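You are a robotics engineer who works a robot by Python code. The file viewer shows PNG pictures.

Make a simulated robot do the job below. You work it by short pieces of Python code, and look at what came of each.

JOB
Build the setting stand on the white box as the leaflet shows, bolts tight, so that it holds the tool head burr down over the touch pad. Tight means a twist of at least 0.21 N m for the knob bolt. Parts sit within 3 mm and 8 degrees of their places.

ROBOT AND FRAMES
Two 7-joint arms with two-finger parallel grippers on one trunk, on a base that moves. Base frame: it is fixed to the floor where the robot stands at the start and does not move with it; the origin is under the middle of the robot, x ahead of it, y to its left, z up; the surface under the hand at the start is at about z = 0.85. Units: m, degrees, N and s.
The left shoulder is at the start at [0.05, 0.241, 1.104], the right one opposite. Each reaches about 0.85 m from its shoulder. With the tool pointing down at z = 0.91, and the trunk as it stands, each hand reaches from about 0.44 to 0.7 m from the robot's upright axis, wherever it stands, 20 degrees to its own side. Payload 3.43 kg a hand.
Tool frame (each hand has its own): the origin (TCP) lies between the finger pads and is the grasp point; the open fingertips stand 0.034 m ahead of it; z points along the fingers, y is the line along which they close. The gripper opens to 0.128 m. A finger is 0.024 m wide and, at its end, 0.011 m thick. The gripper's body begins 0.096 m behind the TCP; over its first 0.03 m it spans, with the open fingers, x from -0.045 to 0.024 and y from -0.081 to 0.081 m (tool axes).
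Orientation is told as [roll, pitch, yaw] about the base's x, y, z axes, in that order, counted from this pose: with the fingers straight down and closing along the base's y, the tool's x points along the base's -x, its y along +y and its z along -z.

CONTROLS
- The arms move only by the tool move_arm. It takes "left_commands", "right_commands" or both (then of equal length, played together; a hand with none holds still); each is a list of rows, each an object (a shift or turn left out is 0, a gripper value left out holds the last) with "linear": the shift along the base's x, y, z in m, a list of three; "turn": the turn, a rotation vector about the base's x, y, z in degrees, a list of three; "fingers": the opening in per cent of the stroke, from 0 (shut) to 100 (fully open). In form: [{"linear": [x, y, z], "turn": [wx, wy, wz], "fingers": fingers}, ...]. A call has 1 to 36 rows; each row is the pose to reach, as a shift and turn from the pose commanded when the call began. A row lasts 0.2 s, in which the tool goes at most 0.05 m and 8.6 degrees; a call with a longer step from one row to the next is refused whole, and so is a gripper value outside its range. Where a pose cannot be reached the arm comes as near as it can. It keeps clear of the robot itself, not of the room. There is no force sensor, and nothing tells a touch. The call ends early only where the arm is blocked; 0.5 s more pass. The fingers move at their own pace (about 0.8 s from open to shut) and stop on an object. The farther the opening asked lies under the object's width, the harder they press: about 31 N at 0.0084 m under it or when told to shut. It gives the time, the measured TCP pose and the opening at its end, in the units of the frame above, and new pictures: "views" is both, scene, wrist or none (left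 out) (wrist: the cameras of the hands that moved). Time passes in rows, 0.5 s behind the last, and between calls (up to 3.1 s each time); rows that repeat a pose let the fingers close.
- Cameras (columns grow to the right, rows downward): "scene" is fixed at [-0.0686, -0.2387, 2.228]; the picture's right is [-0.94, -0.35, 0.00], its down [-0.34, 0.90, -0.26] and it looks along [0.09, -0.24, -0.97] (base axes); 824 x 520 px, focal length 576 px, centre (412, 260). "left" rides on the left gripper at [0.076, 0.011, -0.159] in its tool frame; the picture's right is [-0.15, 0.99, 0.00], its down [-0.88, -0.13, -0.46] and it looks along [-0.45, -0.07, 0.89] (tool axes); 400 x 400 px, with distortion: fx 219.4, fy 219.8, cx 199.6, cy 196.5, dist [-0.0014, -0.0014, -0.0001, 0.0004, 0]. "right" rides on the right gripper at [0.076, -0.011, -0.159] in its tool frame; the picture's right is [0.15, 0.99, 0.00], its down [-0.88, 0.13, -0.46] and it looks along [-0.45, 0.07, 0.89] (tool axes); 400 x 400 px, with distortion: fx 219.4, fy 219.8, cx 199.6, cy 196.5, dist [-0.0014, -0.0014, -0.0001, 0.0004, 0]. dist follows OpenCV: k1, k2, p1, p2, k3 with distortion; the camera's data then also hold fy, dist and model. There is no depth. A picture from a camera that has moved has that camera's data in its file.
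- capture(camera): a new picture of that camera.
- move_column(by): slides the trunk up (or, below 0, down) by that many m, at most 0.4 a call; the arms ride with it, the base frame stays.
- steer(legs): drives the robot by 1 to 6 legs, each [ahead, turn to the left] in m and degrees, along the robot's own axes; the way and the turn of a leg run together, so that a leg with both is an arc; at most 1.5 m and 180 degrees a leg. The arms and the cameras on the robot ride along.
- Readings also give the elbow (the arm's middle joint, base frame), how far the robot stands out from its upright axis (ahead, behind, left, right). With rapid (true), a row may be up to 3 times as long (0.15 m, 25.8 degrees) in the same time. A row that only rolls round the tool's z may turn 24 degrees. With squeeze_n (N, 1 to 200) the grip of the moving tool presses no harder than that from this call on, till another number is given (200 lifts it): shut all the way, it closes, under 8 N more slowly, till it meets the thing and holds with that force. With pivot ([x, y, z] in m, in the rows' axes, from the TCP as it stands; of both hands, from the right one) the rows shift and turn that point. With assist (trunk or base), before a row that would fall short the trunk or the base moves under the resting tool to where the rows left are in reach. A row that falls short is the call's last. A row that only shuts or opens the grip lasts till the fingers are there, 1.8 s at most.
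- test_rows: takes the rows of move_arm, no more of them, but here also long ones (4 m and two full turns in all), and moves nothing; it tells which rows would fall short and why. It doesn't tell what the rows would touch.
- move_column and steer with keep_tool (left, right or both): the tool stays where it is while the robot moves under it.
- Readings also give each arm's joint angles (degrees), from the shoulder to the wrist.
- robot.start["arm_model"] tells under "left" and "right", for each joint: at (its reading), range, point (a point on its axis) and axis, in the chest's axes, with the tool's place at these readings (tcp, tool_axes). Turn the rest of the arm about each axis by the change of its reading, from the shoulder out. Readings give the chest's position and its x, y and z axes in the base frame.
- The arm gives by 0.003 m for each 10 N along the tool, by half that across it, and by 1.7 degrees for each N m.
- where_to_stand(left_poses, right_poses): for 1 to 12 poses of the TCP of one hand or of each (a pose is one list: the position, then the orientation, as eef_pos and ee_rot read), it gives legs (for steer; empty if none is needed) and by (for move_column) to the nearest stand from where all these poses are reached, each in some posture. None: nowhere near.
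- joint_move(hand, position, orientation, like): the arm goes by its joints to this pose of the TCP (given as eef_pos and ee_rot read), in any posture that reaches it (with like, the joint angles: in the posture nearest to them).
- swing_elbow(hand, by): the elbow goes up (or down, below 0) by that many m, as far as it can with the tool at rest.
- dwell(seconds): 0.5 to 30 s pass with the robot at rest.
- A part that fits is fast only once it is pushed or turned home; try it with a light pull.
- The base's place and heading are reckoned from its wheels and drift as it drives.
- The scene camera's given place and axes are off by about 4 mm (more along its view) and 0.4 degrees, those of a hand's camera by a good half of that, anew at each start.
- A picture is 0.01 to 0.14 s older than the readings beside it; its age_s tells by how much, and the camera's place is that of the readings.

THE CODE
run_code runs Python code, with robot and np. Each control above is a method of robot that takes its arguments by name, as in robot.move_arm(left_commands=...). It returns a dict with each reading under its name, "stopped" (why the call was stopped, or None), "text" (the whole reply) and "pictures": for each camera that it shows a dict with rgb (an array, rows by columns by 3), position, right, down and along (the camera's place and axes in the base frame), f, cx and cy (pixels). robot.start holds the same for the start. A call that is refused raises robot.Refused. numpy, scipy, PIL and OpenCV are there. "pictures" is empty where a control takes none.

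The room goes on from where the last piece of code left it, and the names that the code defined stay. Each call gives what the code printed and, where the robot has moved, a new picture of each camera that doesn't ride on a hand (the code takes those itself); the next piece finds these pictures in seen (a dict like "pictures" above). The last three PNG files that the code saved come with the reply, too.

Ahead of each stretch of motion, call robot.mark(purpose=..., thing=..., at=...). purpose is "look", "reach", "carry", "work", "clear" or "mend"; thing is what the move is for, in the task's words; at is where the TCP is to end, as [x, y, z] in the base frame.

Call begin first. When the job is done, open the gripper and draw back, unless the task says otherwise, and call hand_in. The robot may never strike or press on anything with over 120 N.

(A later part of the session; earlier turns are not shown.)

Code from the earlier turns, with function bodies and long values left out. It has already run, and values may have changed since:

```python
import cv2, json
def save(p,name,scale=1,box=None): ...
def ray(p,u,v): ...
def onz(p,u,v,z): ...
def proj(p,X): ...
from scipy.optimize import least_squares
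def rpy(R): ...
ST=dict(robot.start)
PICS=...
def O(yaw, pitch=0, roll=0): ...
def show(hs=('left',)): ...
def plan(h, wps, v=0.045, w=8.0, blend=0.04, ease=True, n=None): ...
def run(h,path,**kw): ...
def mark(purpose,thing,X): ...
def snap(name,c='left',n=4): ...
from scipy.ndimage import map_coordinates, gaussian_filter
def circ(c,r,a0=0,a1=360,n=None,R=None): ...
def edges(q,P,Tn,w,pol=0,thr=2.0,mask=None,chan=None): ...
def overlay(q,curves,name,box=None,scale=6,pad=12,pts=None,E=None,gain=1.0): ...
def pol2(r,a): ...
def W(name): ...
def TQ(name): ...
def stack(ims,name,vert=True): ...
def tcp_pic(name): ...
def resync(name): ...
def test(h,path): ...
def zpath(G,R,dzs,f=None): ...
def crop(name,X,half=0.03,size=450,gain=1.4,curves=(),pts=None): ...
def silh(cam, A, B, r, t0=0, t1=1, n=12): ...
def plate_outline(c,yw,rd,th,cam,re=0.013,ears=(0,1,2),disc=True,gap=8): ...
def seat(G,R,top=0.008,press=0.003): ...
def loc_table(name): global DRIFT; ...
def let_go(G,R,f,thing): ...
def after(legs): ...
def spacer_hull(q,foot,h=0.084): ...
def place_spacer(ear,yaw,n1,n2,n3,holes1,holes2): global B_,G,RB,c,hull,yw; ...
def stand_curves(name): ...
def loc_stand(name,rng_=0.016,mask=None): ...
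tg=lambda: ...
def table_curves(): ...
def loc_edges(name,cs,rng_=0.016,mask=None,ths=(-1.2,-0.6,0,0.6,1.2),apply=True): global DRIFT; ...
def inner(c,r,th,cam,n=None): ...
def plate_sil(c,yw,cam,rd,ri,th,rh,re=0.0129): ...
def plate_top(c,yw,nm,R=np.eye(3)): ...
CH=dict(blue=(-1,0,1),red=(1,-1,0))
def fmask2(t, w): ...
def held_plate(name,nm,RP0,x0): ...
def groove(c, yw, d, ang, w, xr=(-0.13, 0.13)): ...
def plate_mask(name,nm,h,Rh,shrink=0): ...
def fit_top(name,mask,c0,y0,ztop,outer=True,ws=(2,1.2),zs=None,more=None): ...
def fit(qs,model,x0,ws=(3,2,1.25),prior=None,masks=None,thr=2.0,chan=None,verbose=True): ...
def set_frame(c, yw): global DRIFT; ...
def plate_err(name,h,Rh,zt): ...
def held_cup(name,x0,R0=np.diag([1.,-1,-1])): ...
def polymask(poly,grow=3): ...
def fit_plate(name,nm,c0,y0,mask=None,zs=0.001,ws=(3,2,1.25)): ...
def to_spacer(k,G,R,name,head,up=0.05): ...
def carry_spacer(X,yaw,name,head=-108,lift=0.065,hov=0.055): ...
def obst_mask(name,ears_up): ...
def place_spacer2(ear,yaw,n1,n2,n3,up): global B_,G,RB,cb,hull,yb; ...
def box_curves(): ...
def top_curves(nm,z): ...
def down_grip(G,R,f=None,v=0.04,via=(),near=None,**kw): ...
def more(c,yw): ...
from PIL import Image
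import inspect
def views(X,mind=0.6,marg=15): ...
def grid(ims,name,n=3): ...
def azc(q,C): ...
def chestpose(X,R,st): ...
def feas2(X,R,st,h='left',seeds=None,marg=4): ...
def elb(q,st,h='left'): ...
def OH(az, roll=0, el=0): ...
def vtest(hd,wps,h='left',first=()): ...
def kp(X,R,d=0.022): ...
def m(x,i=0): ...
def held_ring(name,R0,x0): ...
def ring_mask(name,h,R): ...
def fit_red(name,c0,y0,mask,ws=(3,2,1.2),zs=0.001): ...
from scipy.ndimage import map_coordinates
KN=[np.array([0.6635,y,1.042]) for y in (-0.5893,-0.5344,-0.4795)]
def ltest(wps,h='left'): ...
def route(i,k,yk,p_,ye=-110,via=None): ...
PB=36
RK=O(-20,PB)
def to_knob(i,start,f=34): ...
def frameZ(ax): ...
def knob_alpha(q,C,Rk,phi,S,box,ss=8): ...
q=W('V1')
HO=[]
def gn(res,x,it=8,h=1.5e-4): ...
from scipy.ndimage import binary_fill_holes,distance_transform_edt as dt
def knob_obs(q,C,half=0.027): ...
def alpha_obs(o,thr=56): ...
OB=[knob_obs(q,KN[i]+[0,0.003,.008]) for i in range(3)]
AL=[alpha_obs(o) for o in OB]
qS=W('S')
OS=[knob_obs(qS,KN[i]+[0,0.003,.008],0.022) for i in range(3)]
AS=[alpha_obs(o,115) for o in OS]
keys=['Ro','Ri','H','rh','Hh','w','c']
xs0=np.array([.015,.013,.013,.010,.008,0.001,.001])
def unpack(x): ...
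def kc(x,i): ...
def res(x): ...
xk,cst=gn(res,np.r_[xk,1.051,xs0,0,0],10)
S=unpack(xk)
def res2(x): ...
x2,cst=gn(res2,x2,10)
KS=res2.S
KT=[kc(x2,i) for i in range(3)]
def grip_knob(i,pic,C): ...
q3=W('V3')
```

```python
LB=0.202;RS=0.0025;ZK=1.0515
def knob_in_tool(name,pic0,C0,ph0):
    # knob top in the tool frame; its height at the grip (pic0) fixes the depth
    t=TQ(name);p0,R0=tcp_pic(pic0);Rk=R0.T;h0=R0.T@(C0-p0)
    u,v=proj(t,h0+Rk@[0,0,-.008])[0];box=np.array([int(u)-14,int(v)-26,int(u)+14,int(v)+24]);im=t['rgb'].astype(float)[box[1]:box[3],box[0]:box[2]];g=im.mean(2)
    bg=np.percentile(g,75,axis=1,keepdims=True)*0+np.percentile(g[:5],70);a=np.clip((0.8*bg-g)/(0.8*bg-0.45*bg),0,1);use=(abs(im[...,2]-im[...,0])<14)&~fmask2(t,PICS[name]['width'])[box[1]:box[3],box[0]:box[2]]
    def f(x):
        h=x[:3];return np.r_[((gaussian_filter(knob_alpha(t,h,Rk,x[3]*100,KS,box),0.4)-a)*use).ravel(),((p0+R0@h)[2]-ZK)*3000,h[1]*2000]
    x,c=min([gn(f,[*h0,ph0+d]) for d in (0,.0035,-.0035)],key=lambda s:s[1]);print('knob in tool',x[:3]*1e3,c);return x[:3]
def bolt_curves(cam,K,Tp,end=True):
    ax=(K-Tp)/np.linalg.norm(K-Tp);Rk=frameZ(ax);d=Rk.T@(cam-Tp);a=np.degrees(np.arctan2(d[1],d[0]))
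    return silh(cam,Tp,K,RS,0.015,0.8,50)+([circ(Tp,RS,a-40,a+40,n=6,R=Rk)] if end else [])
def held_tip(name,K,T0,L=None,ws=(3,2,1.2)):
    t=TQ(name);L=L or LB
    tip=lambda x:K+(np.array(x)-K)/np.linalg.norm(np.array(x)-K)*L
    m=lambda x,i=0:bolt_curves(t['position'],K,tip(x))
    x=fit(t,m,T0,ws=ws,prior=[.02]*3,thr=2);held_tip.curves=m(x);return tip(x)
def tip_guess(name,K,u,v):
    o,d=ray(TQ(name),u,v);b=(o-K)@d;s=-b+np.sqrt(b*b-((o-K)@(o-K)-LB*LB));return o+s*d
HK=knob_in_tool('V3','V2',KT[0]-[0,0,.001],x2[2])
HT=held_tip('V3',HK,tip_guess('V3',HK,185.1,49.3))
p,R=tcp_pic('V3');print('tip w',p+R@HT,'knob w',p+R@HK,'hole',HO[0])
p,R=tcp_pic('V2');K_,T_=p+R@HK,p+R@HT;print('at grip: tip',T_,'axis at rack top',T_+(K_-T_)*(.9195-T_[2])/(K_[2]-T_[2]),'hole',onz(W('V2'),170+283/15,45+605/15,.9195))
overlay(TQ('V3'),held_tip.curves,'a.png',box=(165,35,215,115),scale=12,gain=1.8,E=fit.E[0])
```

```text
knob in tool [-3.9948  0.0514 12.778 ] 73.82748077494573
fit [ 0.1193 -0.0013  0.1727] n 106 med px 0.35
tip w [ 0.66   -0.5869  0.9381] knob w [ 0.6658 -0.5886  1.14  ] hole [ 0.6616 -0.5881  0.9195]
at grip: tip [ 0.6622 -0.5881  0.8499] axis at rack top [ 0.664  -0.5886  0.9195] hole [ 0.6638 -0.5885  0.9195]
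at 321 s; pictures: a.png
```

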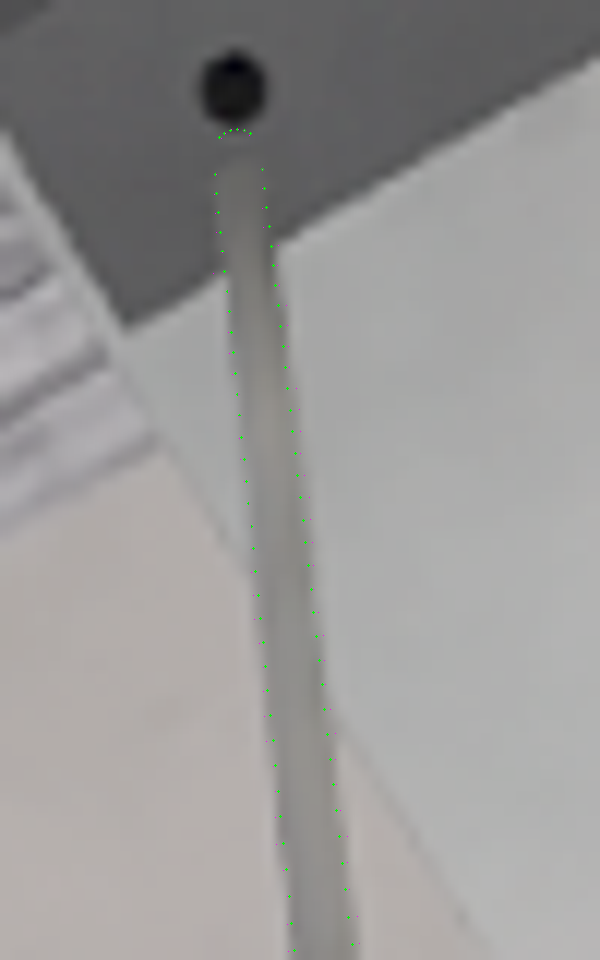

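```python
HT=tip_guess('V3',HK,185.05,49.4)
def plumb(R,K,Tp):
    a=R@(K-Tp);return frameZ(a).T@R
RCn=np.array([-0.0341,-0.8969,1.1455]);YWn=-91.2
def ear(k,c=None,yw=None): return (RCn if c is None else c)+pol2(.068,(YWn if yw is None else yw)+120*k)
RE=plumb(O(-112,PB),HK,HT);print(rpy(RE))
GB=ear(0)+[0,0,0.012]-RE@HT;mark('carry','knob bolt',GB-[0,0,0.18])
path=plan('left',[([0.675,-0.72,1.16],O(-35,PB)),([0.40,-0.92,1.31],O(-72,PB)),(GB+[0.12,0,0.012],O(-100,PB)),(GB,RE)],blend=0.08,w=8.0)
print(len(path),test('left',path) and run('left',path))
snap('V4',n=8);snap('S6','scene',n=8);show();save(W('V4'),'a.png',2.5)
crop('S6',ear(0)+[0,0,0.04],0.12,900,gain=1.2).save('b.png')
```

```text
[   0.4405  -37.1006 -112.2623]
every row is in reach
23 True
stopped None t 326.2 robot [-0.1104, -0.4053, -91.4] chest z 1.2074
left w [-0.031  -0.9572  1.3689] rpy [   0.7  -37.1 -112.8] open 0.0288 q [125.9, -2.2, -73.4, 51.9, -87.3, 90.0, -151.8] elbow [ 0.218 -0.672  1.392] cmd-meas mm [-0.5  2.4 -1.6]
at 326 s; pictures: scene, a.png, b.png
```

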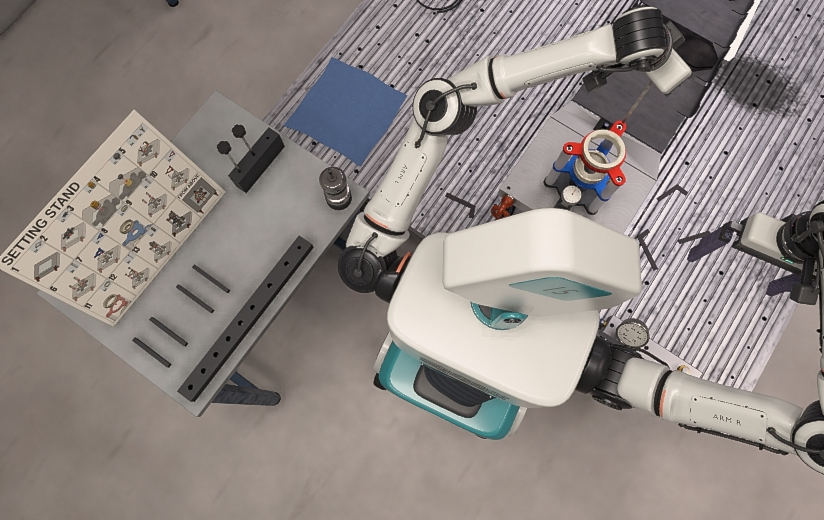

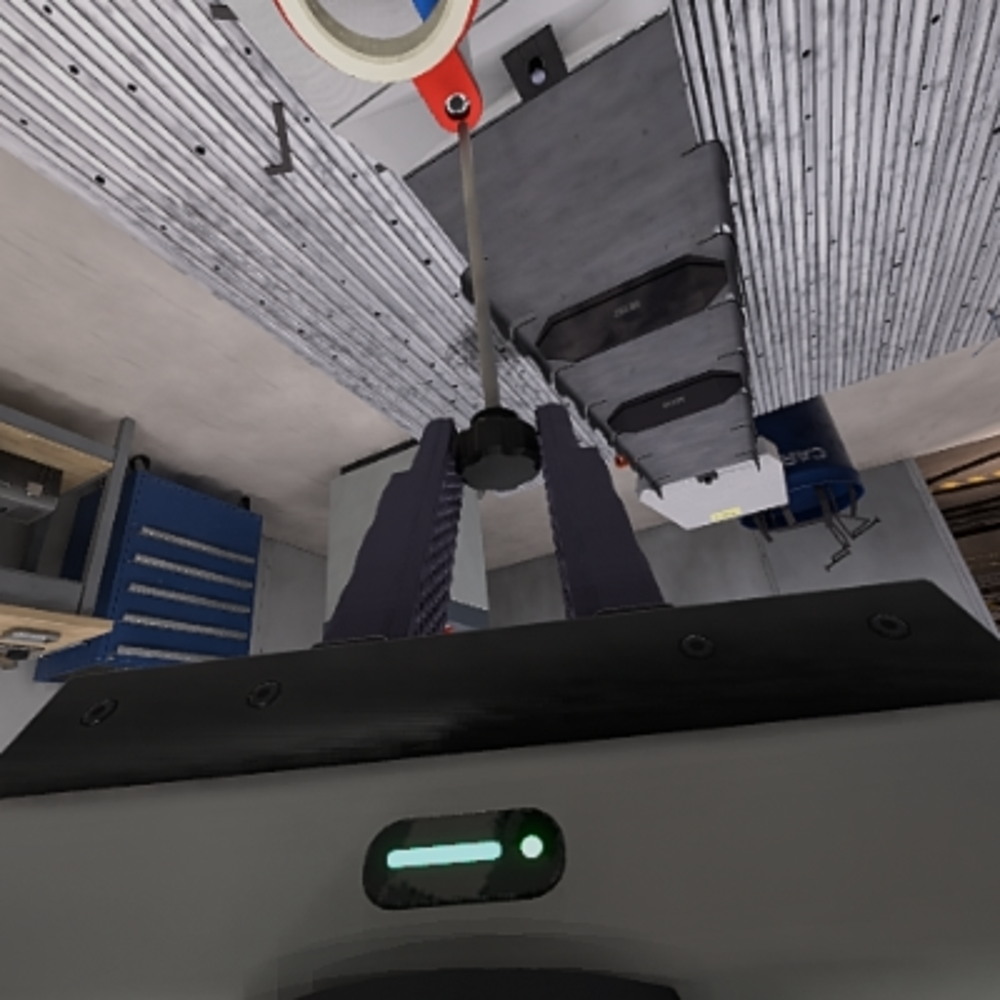

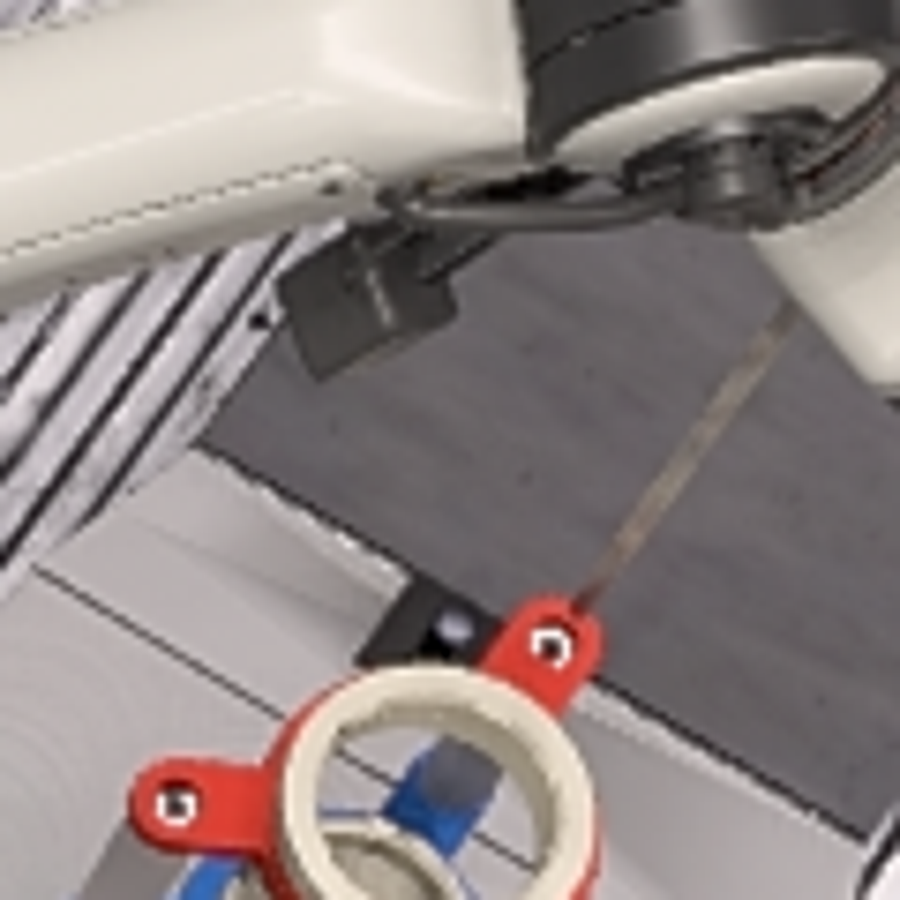

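```python
def fit_ear(name,c0,y0,k,mask=None,zs=0.0005,ws=(3,2,1.2)):
    # red plate + ring top + spacer top, around ear k
    q=W(name)
    def m(x,i=0):
        c=np.array(x[:3]);yw=x[3]*1000;a=azc(q,c);cs=[]
        for P,Tn in plate_top(c,yw,'red')[:12]:
            nr=np.cross(Tn,[0,0,1.]);nr*=np.sign(np.sum(nr*(P-P.mean(0)*0-c),1).sum()) if False else 1
            cs.append((P,Tn))
        return cs
    return m
q4=W('V4');p,R=tcp_pic('V4');print('tip pred',p+R@HT-ear(0))
sp=lambda X:[circ(X-[0,0,.0023],.0036,n=16),circ(X,.0061,n=24)]
grid([overlay(q4,[],None,box=(160,20,210,70),scale=16,gain=1.3),overlay(q4,plate_top(RCn,YWn,'red')+sp(ear(0))+bolt_curves(q4['position'],p+R@HK,p+R@HT),None,box=(160,20,210,70),scale=16,gain=1.3)],'a.png',2)
q6=W('S6')
grid([overlay(q6,[],None,box=(600,100,640,140),scale=20,gain=1.3),overlay(q6,plate_top(RCn,YWn,'red')+sp(ear(0))+bolt_curves(q6['position'],p+R@HK,p+R@HT),None,box=(600,100,640,140),scale=20,gain=1.3)],'b.png',2)
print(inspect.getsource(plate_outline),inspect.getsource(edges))
```

```text
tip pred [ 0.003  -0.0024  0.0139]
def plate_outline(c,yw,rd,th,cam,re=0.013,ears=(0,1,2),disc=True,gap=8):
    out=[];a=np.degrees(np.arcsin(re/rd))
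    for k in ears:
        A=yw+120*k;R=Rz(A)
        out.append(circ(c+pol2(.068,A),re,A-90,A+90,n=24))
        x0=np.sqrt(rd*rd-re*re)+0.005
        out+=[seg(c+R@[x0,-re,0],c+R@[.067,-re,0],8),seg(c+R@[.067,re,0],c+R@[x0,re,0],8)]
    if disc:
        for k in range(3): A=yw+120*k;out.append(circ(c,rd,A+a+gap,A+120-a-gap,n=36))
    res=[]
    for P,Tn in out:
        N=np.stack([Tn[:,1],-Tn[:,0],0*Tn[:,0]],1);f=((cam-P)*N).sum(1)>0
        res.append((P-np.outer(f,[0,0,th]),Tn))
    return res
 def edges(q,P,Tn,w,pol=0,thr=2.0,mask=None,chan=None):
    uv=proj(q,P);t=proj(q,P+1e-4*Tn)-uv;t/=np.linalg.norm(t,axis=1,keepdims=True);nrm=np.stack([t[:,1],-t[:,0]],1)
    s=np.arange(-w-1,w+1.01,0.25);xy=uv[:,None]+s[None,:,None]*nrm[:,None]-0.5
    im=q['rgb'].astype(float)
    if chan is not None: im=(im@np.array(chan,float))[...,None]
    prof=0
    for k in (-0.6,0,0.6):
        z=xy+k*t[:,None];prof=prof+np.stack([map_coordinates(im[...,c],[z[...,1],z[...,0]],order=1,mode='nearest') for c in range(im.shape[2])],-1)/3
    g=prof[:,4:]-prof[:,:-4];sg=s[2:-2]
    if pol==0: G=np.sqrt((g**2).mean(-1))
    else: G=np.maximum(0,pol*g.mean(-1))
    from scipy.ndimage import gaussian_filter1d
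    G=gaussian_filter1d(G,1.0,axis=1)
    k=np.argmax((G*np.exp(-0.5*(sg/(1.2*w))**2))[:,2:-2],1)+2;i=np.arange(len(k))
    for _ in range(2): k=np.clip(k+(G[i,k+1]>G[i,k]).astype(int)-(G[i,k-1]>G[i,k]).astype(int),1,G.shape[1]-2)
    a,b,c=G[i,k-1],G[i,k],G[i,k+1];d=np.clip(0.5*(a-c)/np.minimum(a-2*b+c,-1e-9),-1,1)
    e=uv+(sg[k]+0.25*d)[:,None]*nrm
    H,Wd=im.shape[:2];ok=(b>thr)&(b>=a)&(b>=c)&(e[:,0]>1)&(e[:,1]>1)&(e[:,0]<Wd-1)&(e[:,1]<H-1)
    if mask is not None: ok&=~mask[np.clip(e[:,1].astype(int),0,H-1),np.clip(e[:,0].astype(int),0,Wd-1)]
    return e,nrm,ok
at 326 s; pictures: a.png, b.png
```

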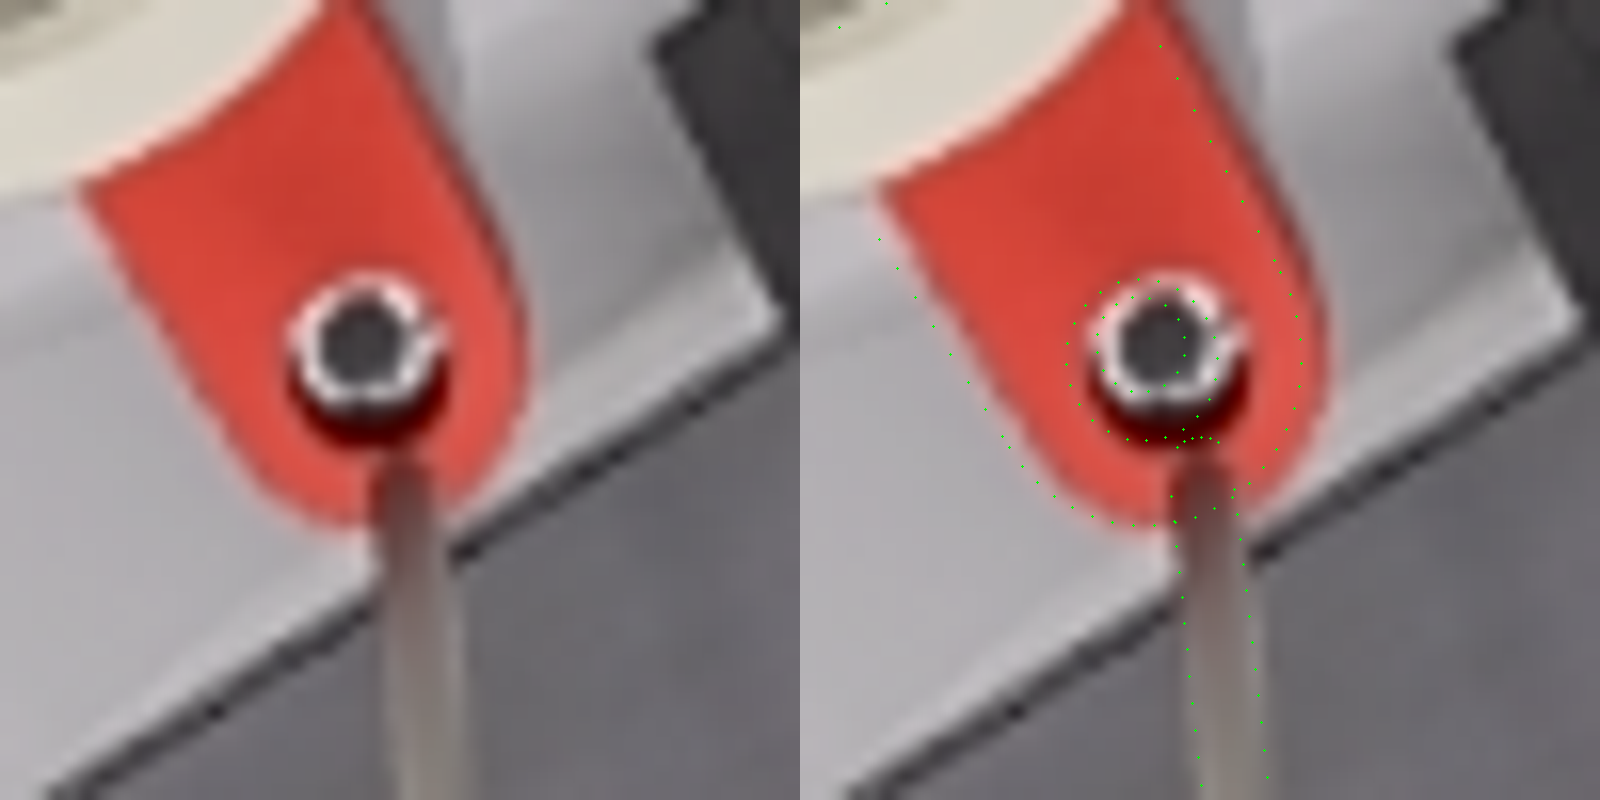

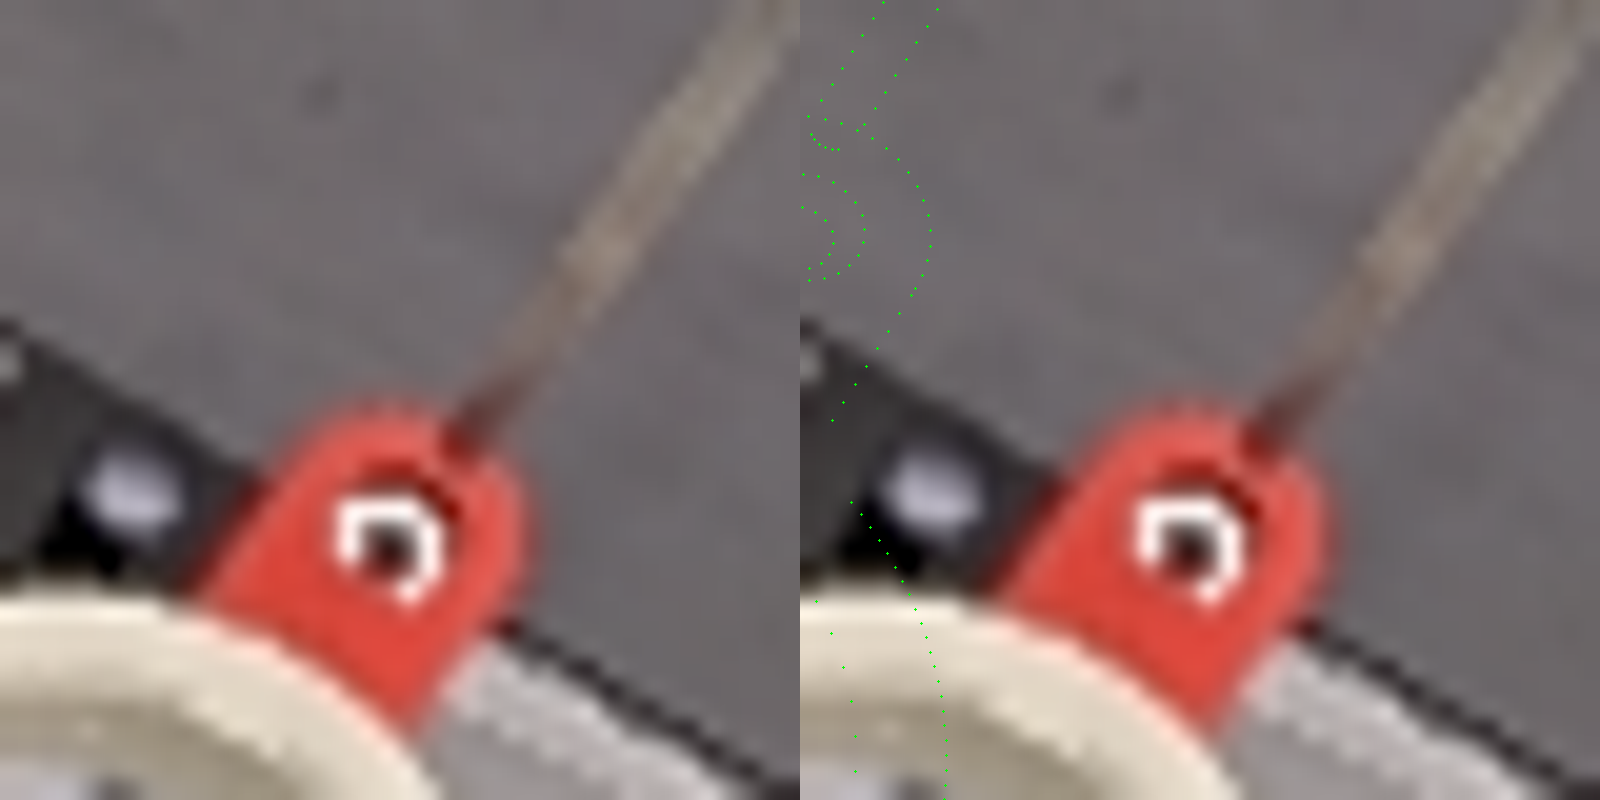

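```python
def ssnap(name,n=8): snap(name,'scene',n=n);PICS[name]['stand']=PICS['S']['stand']
for k in ('S4','S5','S6'): PICS[k]['stand']=PICS['S']['stand']
def linemask(q,A,B,w,shape):
    m=np.zeros(shape,np.uint8);a,b=np.int32(proj(q,[A,B]));cv2.line(m,tuple(map(int,a)),tuple(map(int,b)),1,w);return m>0
def fit_hole(name,k,c0,Tp,K,ws=(3,2,1.2),wl=8):
    # ear k of the red plate at its known height; returns the hole's centre
    q=W(name);mk=linemask(q,Tp,K,wl,q['rgb'].shape[:2])
    def m(x,i=0):
        c=np.array([x[0],x[1],c0[2]]);X=ear(k,c);a=azc(q,X)
        return plate_outline(c,YWn,.0467,0.006,q['position'],0.0129,ears=(k,),disc=False)+[circ(X,.0061,a-100,a+100,n=24),circ(X,.0061,a+100,a+260,n=16)]
    x=fit(q,m,c0[:2],ws=ws,masks=[mk],chan=CH['red'],thr=8,verbose=False);fit_hole.curves=m(x);X=ear(k,np.array([x[0],x[1],c0[2]]))
    # the bore: dark disc inside the bright spacer end
    m2=lambda x,i=0:[circ([x[0],x[1],c0[2]-.0023],.0036,n=24)+(1,)]
    y=fit(q,m2,X[:2],ws=(1.2,1.0),masks=[mk&False],chan=(0,1,0),thr=15,verbose=False);fit_hole.curves+=m2(y)
    print(name,'hole',X.round(4),'bore-hole mm',((y-X[:2])*1e3).round(2),'n',fit.n);return X,y
def shank_line(name,Tp,K,t0,t1):
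    # lateral offset (px) of the shank's centre from the predicted line, by mirror symmetry of its edges
    q=W(name);ts=np.linspace(t0,t1,40);P=Tp+np.outer(ts,K-Tp);uv=proj(q,P);t=uv[-1]-uv[0];t/=np.linalg.norm(t);nr=np.array([t[1],-t[0]])
    s=np.arange(-7,7.01,0.1);im=q['rgb'].astype(float);out=[]
    for X,c in zip(P,uv):
        hw=np.linalg.norm(proj(q,X+RS*np.cross([0,0,1.],(q['position']-X)*[1,1,0])/np.linalg.norm((q['position']-X)[:2]))[0]-c)
        pr=np.mean([np.stack([map_coordinates(im[...,j],(c+d*t+np.outer(s,nr)-0.5)[:,::-1].T,order=3,mode='nearest',prefilter=False) for j in range(3)],1) for d in (-.7,0,.7)],0)
        g=np.linalg.norm(np.gradient(pr,axis=0),axis=1);n=int(round(hw/0.1));sc=np.sqrt(g[:-2*n]*g[2*n:]);j=np.argmax(sc*(abs(s[n:-n])<3));out.append((s[n+j],sc[j]))
    o=np.array(out);A=np.stack([1+0*ts,ts],1);f=least_squares(lambda x:np.r_[(A@x-o[:,0]),x[1]*0.3],[np.median(o[:,0]),0],loss='cauchy',f_scale=0.2)
    shank_line.o=o[:,0];return proj(q,Tp)[0]+nr*f.x[0],uv[-1]+nr*(f.x[0]+f.x[1]*t1)
K_,T_=p+R@HK,p+R@HT
X4,B4=fit_hole('V4',0,RCn,T_,K_);c4=fit_hole.curves
q6=W('S6');e=onz(q6,600+395/20,100+535/20,RCn[2]);d6=(e-X4)*[1,1,0];print(d6)
X6,B6=fit_hole('S6',0,RCn+(X4-ear(0))+d6,T_+d6,K_+d6,wl=5,ws=(2,1.2));c6=fit_hole.curves;d6=X6-X4
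a4=shank_line('V4',T_,K_,0.03,0.45);print(shank_line.o.round(1));a6=shank_line('S6',T_+d6,K_+d6,0.1,0.55);print(shank_line.o.round(1))
def plane(q,ab,shift):
    o,d1=ray(q,*ab[0]);d2=ray(q,*ab[1])[1];n=np.cross(d1,d2);n/=np.linalg.norm(n);return n,n@(o-shift)
n1,c1=plane(q4,a4,0);n2,c2=plane(q6,a6,d6);z=T_[2]
Tx=np.linalg.solve([n1,n2,[0,0,1]],[c1,c2,z]);print('tip by two planes - hole',(Tx-X4)*1e3,'pred',(T_-X4)*1e3,'axis',np.cross(n1,n2)/np.cross(n1,n2)[2])
grid([overlay(q4,c4+bolt_curves(q4['position'],K_+Tx-T_,Tx),None,box=(160,20,210,70),scale=16,gain=1.3),overlay(q6,c6+bolt_curves(q6['position'],K_+Tx-T_+d6,Tx+d6),None,box=(600,100,640,140),scale=20,gain=1.3)],'a.png',2)
```

```text
V4 hole [-0.0339 -0.9662  1.1455] bore-hole mm [-0.11  0.38] n 24
[-0.0006  0.0022  0.    ]
S6 hole [-0.0344 -0.9642  1.1455] bore-hole mm [-0.02  1.12] n 23
[-0.3 -0.4  0.4  0.2 -1.  -1.5 -0.5 -0.4 -0.5  0.2  0.1 -0.  -0.  -0.  -0.1 -0.1 -0.3 -0.4 -0.5 -0.6 -0.7 -0.6 -0.6 -0.7 -0.7 -0.6 -0.4 -0.3 -0.5 -0.6 -0.6
 -0.6 -0.6 -0.7 -0.7 -0.7 -0.7 -0.7 -0.7 -0.5]
[-1.1 -0.9 -0.6 -0.5 -0.9 -0.9 -1.  -0.9 -0.8 -0.7 -0.7 -0.7 -0.7 -0.7 -0.7 -0.7 -0.6 -0.6 -0.6 -0.6 -0.7 -0.7 -0.7 -0.7 -0.8 -0.8 -0.7 -0.6 -0.5  0.3 -0.5
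 -0.4 -0.5 -0.6 -0.6 -0.5 -0.4 -0.3 -0.3 -0.3]
tip by two planes - hole [-0.8062 -4.5491 13.8577] pred [ 1.3039 -1.1083 13.8577] axis [0.009  0.0346 1.    ]
at 326 s; pictures: a.png
```

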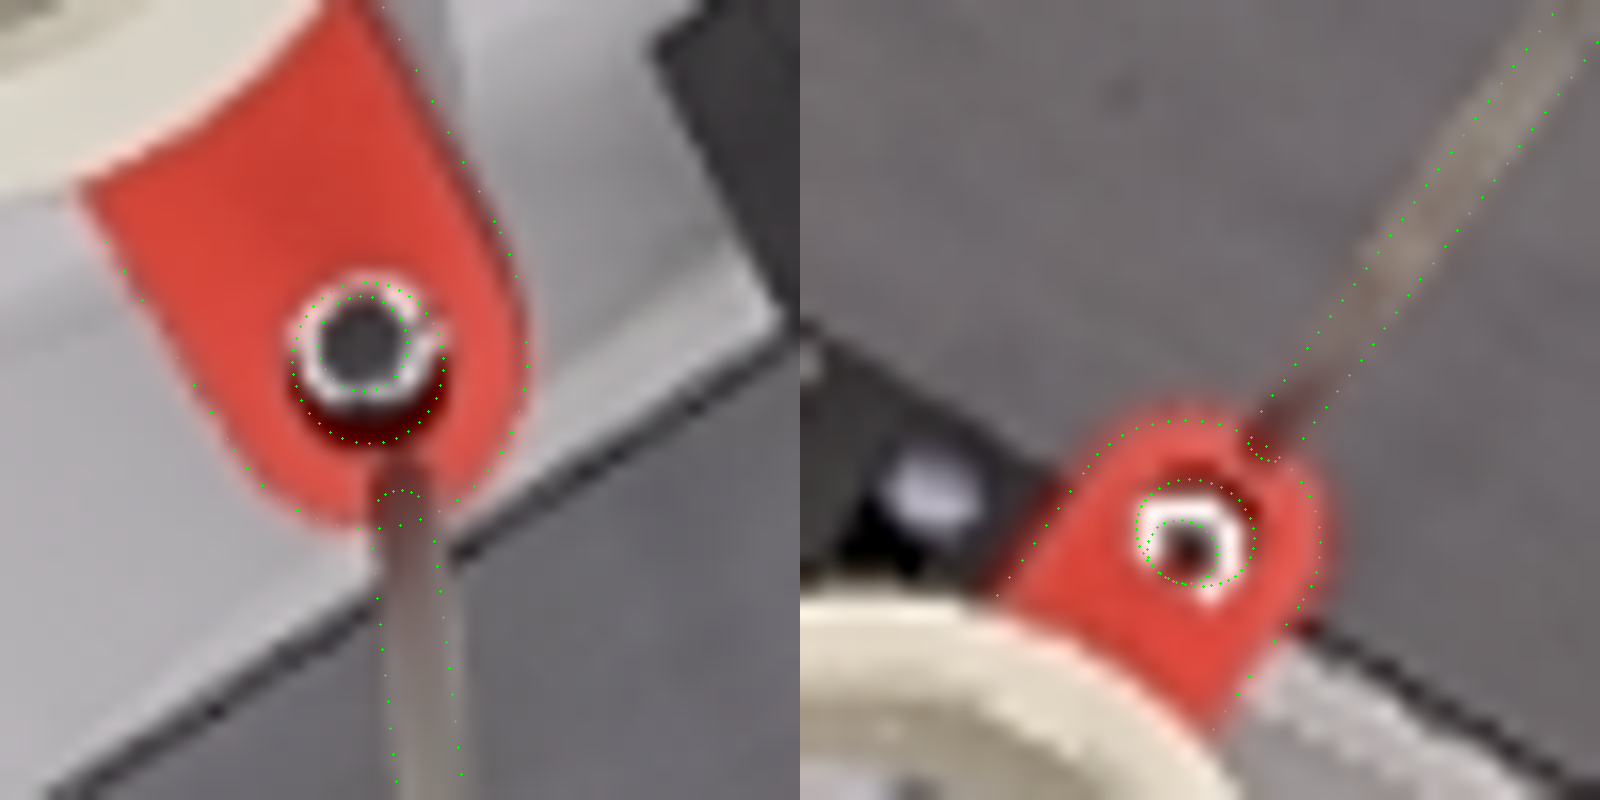

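```python
RS=0.003
snap('V4r','right',n=10);qr=W('V4r');print(proj(qr,[X4,K_]),azc(qr,X4),qr['position'])
overlay(qr,plate_top(RCn,YWn,'red'),'a.png',box=(0,0,400,400),scale=2.5,gain=1.2)
```

```text
[[299.4629 287.5617]
 [372.0588 436.4276]] 136.95472135763688 [-0.3455 -0.6751  1.463 ]
at 326 s; pictures: a.png
```

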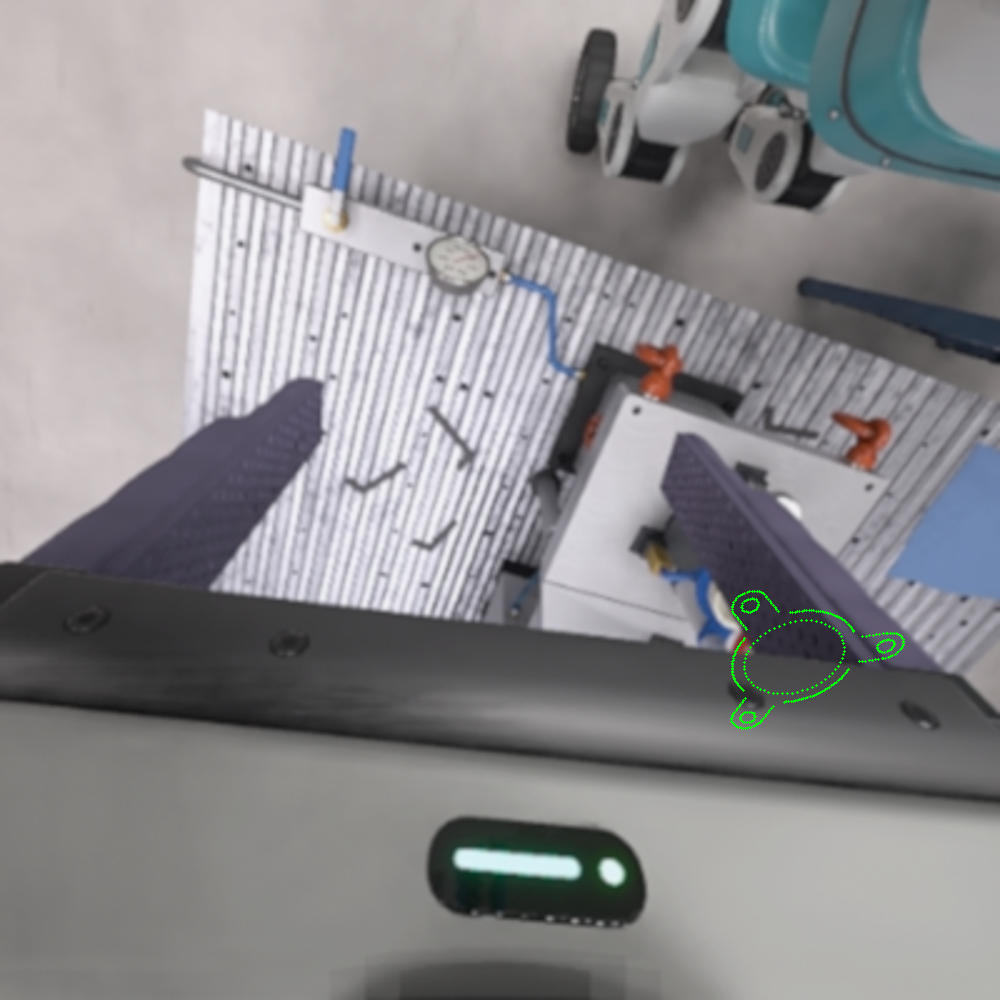

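```python
def top_model(c,yw,cam,ears=(0,1,2),zr=0.0105):
    a=np.degrees(np.arctan2(cam[1]-c[1],cam[0]-c[0]))
    cs=plate_outline(c,yw,.0467,0.006,cam,0.0129,ears=ears,disc=False)
    cs+=[circ(c+[0,0,zr],.0419,a+75,a+285,n=70),circ(c+[0,0,zr-.018],.0324,a+130,a+230,n=30)]
    return cs
def fit_topview(name,c0,mask,zs,ears=(0,1,2),ws=(2,1.2),chan=(.3,.59,.11)):
    q=W(name);m=lambda x,i=0:top_model(np.array(x[:3]),x[3]*1000,q['position'],ears)
    x=fit(q,m,[*c0,YWn/1000],ws=ws,masks=[mask],prior=[1,1,zs,.0002],thr=5,chan=chan);fit_topview.curves=m(x);return x[:3],x[3]*1000
c6,y6=fit_topview('S6',RCn+X6-ear(0),linemask(q6,T_+d6,K_+d6,5,(520,824)),0.0002);print('scene hole',ear(0,c6,y6),X6,B6)
im6=overlay(q6,fit_topview.curves,None,box=(560,110,640,190),scale=10,E=fit.E[0])
c4,y4=fit_topview('V4',RCn+X4-ear(0),linemask(q4,T_,K_,8,(400,400)),0.01,ears=(0,),chan=None);print('hand hole',ear(0,c4,y4),X4,B4)
im4=overlay(q4,fit_topview.curves,None,box=(105,0,205,80),scale=10,E=fit.E[0]);stack([im6,im4],'a.png',vert=False)
def latprof(q,P,s,ch=(.3,.59,.11)):
    v=np.cross([0,0,1.],(q['position']-P[0])*[1,1,0]);v/=np.linalg.norm(v);g=q['rgb'].astype(float)@np.array(ch)
    return np.mean([map_coordinates(g,(proj(q,X+np.outer(s,v))-0.5)[:,::-1].T,order=3) for X in P],0),v
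s=np.arange(-8,8.1,1)*1e-3;np.set_printoptions(linewidth=200)
print(s*1e3);d6=ear(0,c6,y6)-X4
for t0,t1 in ((.15,.3),(.3,.5)): pr,v6=latprof(q6,T_+d6+np.outer(np.linspace(t0,t1,30),K_-T_),s);print('scene shank',pr.round(0),v6)
print('scene bore',latprof(q6,[ear(0,c6,y6)+[0,0,dz] for dz in (-.0033,-.0023,-.0013)],s)[0].round(0))
for t0,t1 in ((.08,.2),(.2,.4)): pr,v4=latprof(q4,T_+np.outer(np.linspace(t0,t1,30),K_-T_),s,(1,0,-1));print('hand shank',pr.round(1),v4)
print('hand bore',latprof(q4,[X4+[0,0,dz] for dz in (-.0033,-.0023,-.0013)],s)[0].round(0))
```

```text
fit [-0.0332 -0.8969  1.1455 -0.091 ] n 210 med px 0.1
scene hole [-0.0344 -0.9649  1.1455] [-0.0344 -0.9642  1.1455] [-0.0345 -0.9631]
fit [-0.0318 -0.8977  1.1468 -0.0915] n 108 med px 0.11
hand hole [-0.0335 -0.9656  1.1468] [-0.0339 -0.9662  1.1455] [-0.034  -0.9658]
[-8. -7. -6. -5. -4. -3. -2. -1.  0.  1.  2.  3.  4.  5.  6.  7.  8.]
scene shank [ 83.  83.  82.  81.  80.  81.  89.  98. 100.  98. 100. 103. 100.  89.  82.  82.  83.] [-0.9994  0.0355  0.    ]
scene shank [ 84.  84.  84.  83.  82.  84.  94. 102. 102. 102. 107. 109. 101.  88.  84.  86.  87.] [-0.9994  0.0356  0.    ]
scene bore [ 97. 115. 170. 235. 244. 181. 100.  52.  34.  34.  63. 134. 212. 226. 166. 107.  94.]
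hand shank [-1.7 -1.8 -1.7 -0.7  1.2  4.9  9.4 13.  15.1 14.6 11.3  6.4  2.  -0.4 -1.5 -1.6 -1.5] [-0.902   0.4316  0.    ]
hand shank [-2.4 -2.4 -2.4 -1.9 -0.3  2.9  7.  10.6 12.7 12.8 10.3  5.9  1.4 -1.2 -1.9 -2.  -1.9] [-0.9019  0.432   0.    ]
hand bore [100. 108. 136. 166. 149.  88.  44.  41.  43.  45.  38.  41. 144. 162.  87.  90.  98.]
at 326 s; pictures: a.png
```

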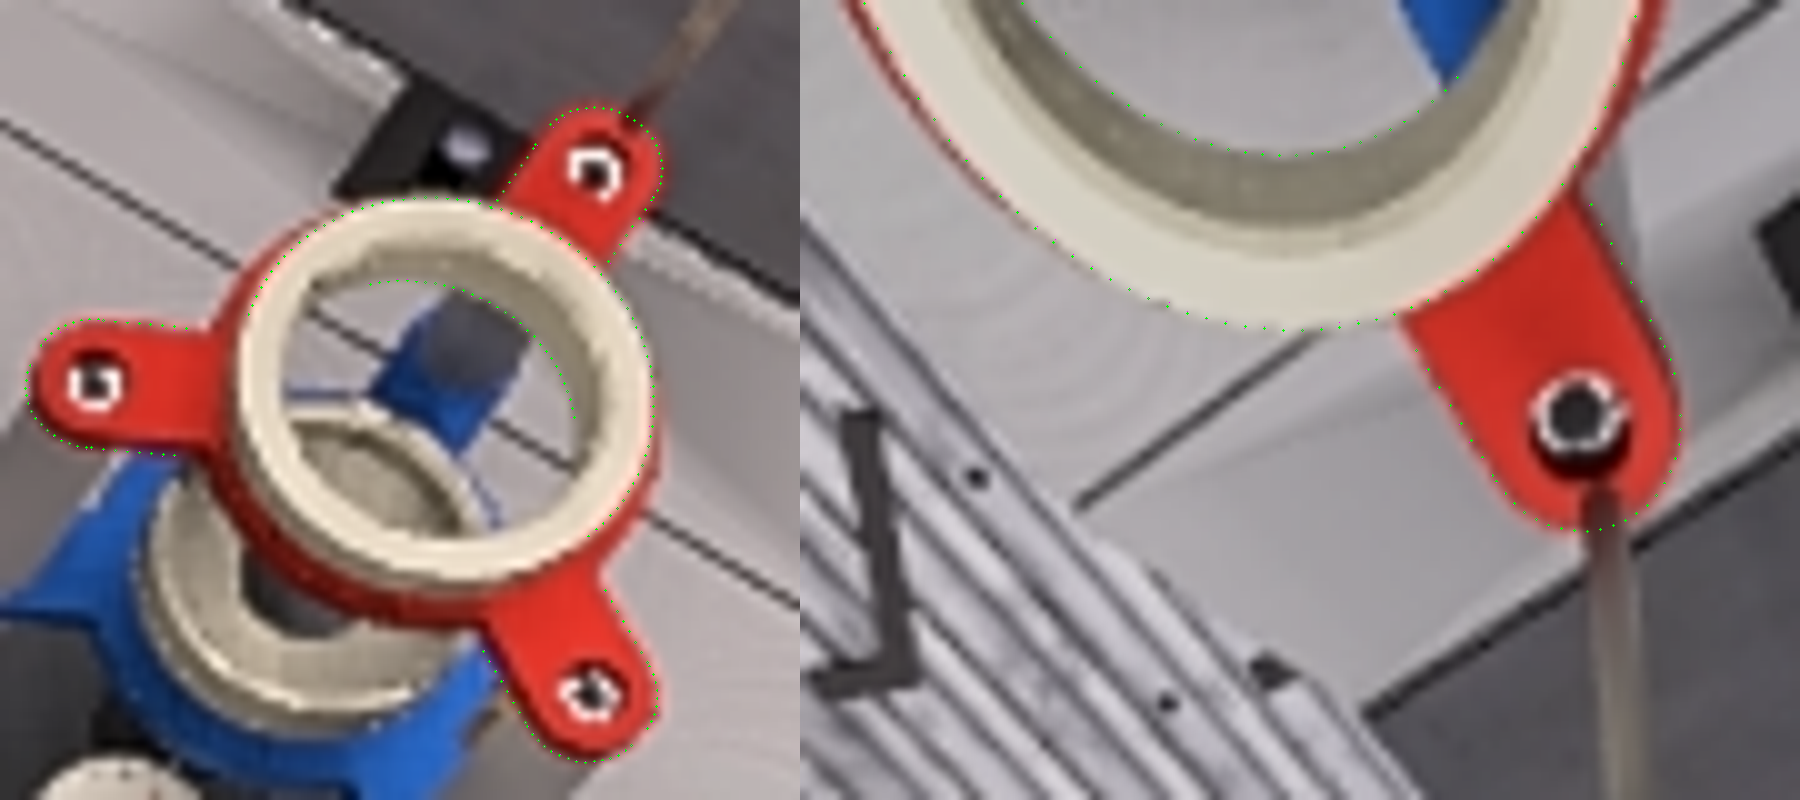

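```python
def centre(q,P,r,ch=None,lim=3.0):
    s=np.arange(-9,9.01,0.1)*1e-3;chs=[ch] if ch is not None else [(.3,.59,.11),(.7,0,-.7)]
    G=0
    for c_ in chs: pr,v=latprof(q,P,s,c_);G=G+np.gradient(pr)**2
    G=gaussian_filter(np.sqrt(G),5);n=int(round(r/1e-4));sc=np.sqrt(G[:-2*n]*G[2*n:])*(abs(s[n:-n])<lim*1e-3);j=np.argmax(sc);return s[n+j],v,sc[j]
def bolt_err(hp,sp_,k,segs4=((.06,.15),(.15,.25),(.25,.35),(.35,.5)),segs6=((.15,.25),(.25,.35),(.35,.5)),c0=None,fn='a.png'):
    q=W(hp);qs=W(sp_);p,R=tcp_pic(hp);K,Tp=p+R@HK,p+R@HT;c0=RCn if c0 is None else c0
    X,B=fit_hole(hp,k,c0,Tp,K);cs=fit_hole.curves
    cS,yS=fit_topview(sp_,C6,linemask(qs,Tp+C6-c0,K+C6-c0,5,(520,824)),0.0002);XS=ear(k,cS,yS);d=XS-X
    out=[]
    for qq,dd,sg,ch in ((q,0,segs4,None),(qs,d,segs6,(.3,.59,.11))):
        o=[centre(qq,Tp+dd+np.outer(np.linspace(a,b,20),K-Tp),RS,ch) for a,b in sg];v=o[0][1]
        b=centre(qq,[X+dd+[0,0,dz] for dz in (-.0033,-.0023,-.0013)],.0033,(.3,.59,.11),1.5)[0]
        print('  shank',[round(a[0]*1e3,1) for a in o],'bore',round(b*1e3,1));out.append((v,(Tp-X)@v+np.median([a[0] for a in o])-b))
    e2=np.linalg.solve([out[0][0][:2],out[1][0][:2]],[out[0][1],out[1][1]]);e1=Tp[:2]-B
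    print('tip-bore mm: by length',(e1*1e3).round(2),'by two planes',(e2*1e3).round(2),'lateral hand/scene',round(out[0][1]*1e3,2),round(out[1][1]*1e3,2),'height',round((Tp[2]-X[2])*1e3,1),'tilt',np.degrees((K-Tp)[:2]/LB).round(2))
    stack([crop(hp,X,0.025,600,1.3),crop(hp,X,0.025,600,1.3,cs+bolt_curves(q['position'],K,Tp)),crop(sp_,XS,0.035,600,1.3)],fn,vert=False)
    return e1,e2,X,Tp,out
C6=c6.copy();RCn=np.array([c4[0],c4[1],1.1465])
p,R=tcp_pic('V4');Tn_=np.r_[B4+[0.0004,0.0006]+[0.0003,-0.0034],T_[2]];HT=R.T@(Tn_-p);HT=HK+(HT-HK)/np.linalg.norm(HT-HK)*LB;print(HT)
resync('V4');RE=plumb(R,HK,HT);print(rpy(R),rpy(RE))
GB=np.r_[B4+[0.0004,0.0006],RCn[2]]-RE@HT
mark('carry','knob bolt',GB-[0,0,0.17]);print(run('left',zpath(GB,RE,[0.007,0.003]),squeeze_n=10))
snap('V5',n=8);ssnap('S7');e=bolt_err('V5','S7',0);show()
```

```text
[ 0.1167 -0.0013  0.1748]
[   0.665   -37.0399 -112.6602] [   0.4952  -36.6798 -112.5584]
True
V5 hole [-0.0334 -0.9645  1.1465] bore-hole mm [-0.52 -0.26] n 19
fit [-0.0332 -0.8969  1.1455 -0.091 ] n 209 med px 0.1
  shank [np.float64(-0.6), np.float64(-0.0), np.float64(0.4), np.float64(0.4)] bore 0.4
  shank [np.float64(0.3), np.float64(-0.1), np.float64(-1.7)] bore 0.3
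tip-bore mm: by length [0.54 0.73] by two planes [0.43 0.86] lateral hand/scene -0.0 -0.39 height 3.0 tilt [0.27 0.04]
stopped None t 327.1 robot [-0.1104, -0.4053, -91.4] chest z 1.2074
left w [-0.0306 -0.9557  1.3598] rpy [   0.3  -36.9 -112.5] open 0.0292 q [124.7, -0.8, -73.6, 55.0, -87.4, 89.5, -150.1] elbow [ 0.228 -0.675  1.39 ] cmd-meas mm [ 1.   0.6 -0.4]
at 327 s; pictures: scene, a.png
```

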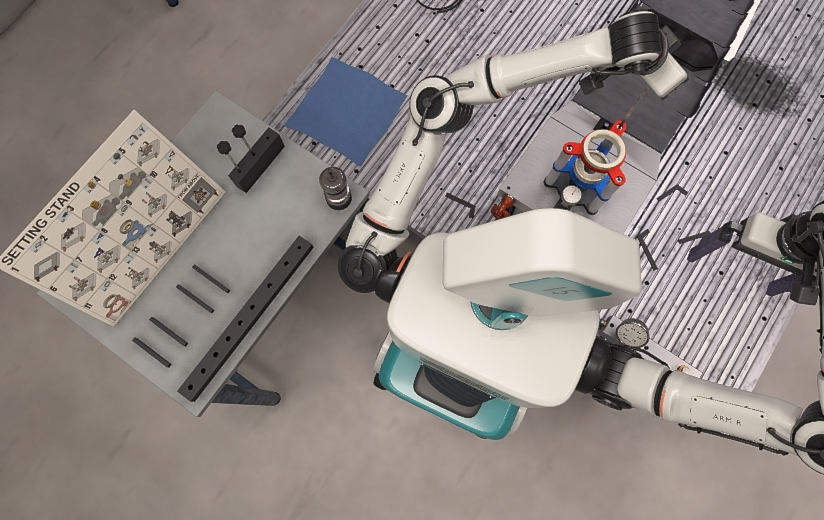

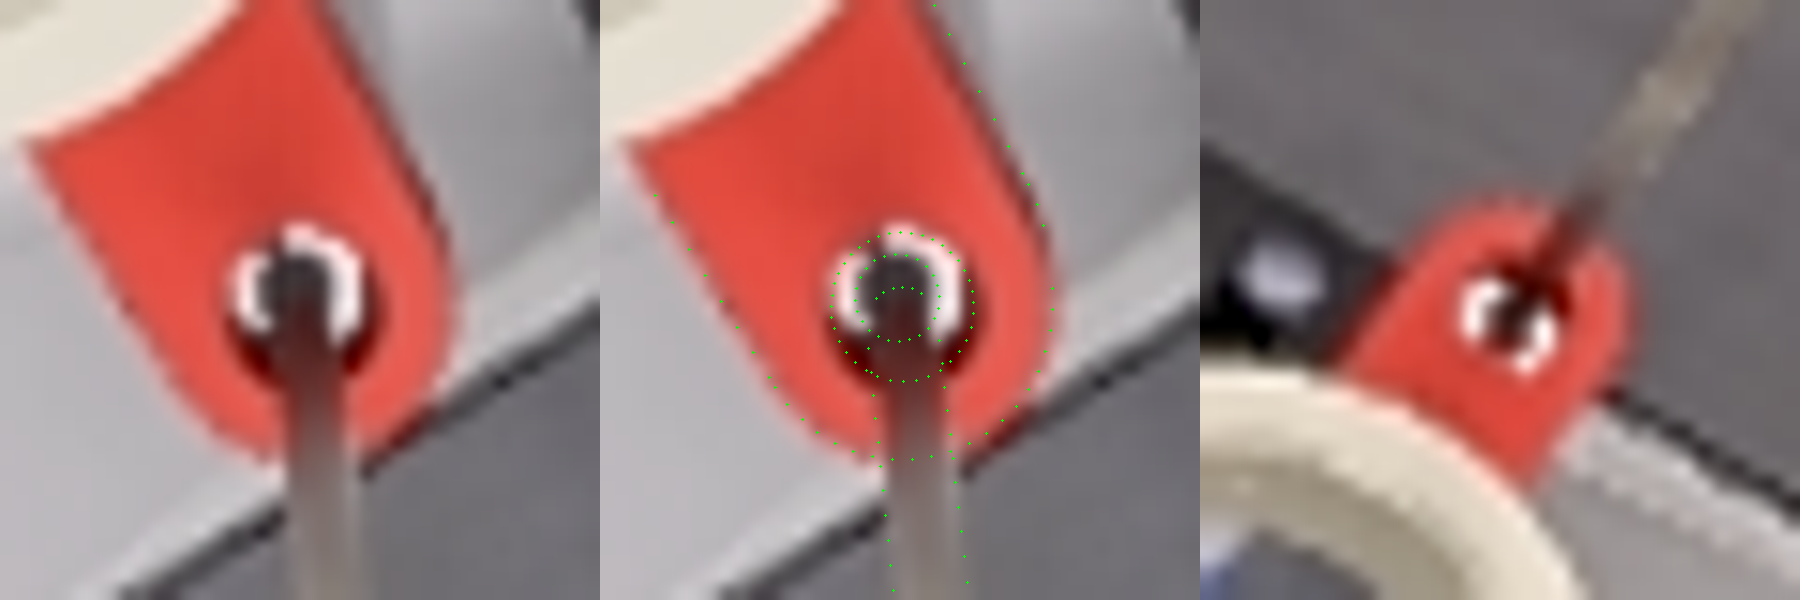

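```python
GB=GB+[-0.0003,-0.0005,0];mark('work','knob bolt',GB-[0,0,0.17])
print(run('left',zpath(GB,RE,[0.0,-0.004,-0.010])));snap('V6',n=8);show()
def knob_view(names,fn='b.png'): grid([overlay(W(k),[],None,box=(172,152,226,206),scale=9,gain=2.4) for k in names],fn,len(names))
knob_view(['V5','V6']);p,R=tcp_pic('V6');X,B=fit_hole('V6',0,RCn,p+R@HT,p+R@HK);print((p+R@HT-X)*1e3)
stack([crop('V6',X,0.025,600,1.3),crop('V6',X,0.025,600,1.3,fit_hole.curves+bolt_curves(W('V6')['position'],p+R@HK,p+R@HT))],'a.png',vert=False)
```

```text
True
stopped None t 328.7 robot [-0.1104, -0.4053, -91.4] chest z 1.2074
left w [-0.0311 -0.9549  1.3464] rpy [   0.3  -36.9 -112.5] open 0.0292 q [123.5, 0.4, -74.1, 58.4, -87.9, 88.5, -148.2] elbow [ 0.235 -0.676  1.383] cmd-meas mm [ 1.3 -0.7 -0. ]
V6 hole [-0.0351 -0.9645  1.1465] bore-hole mm [-0.23  0.05] n 20
[ -0.8644  -0.1847 -11.2617]
at 329 s; pictures: scene, b.png, a.png
```

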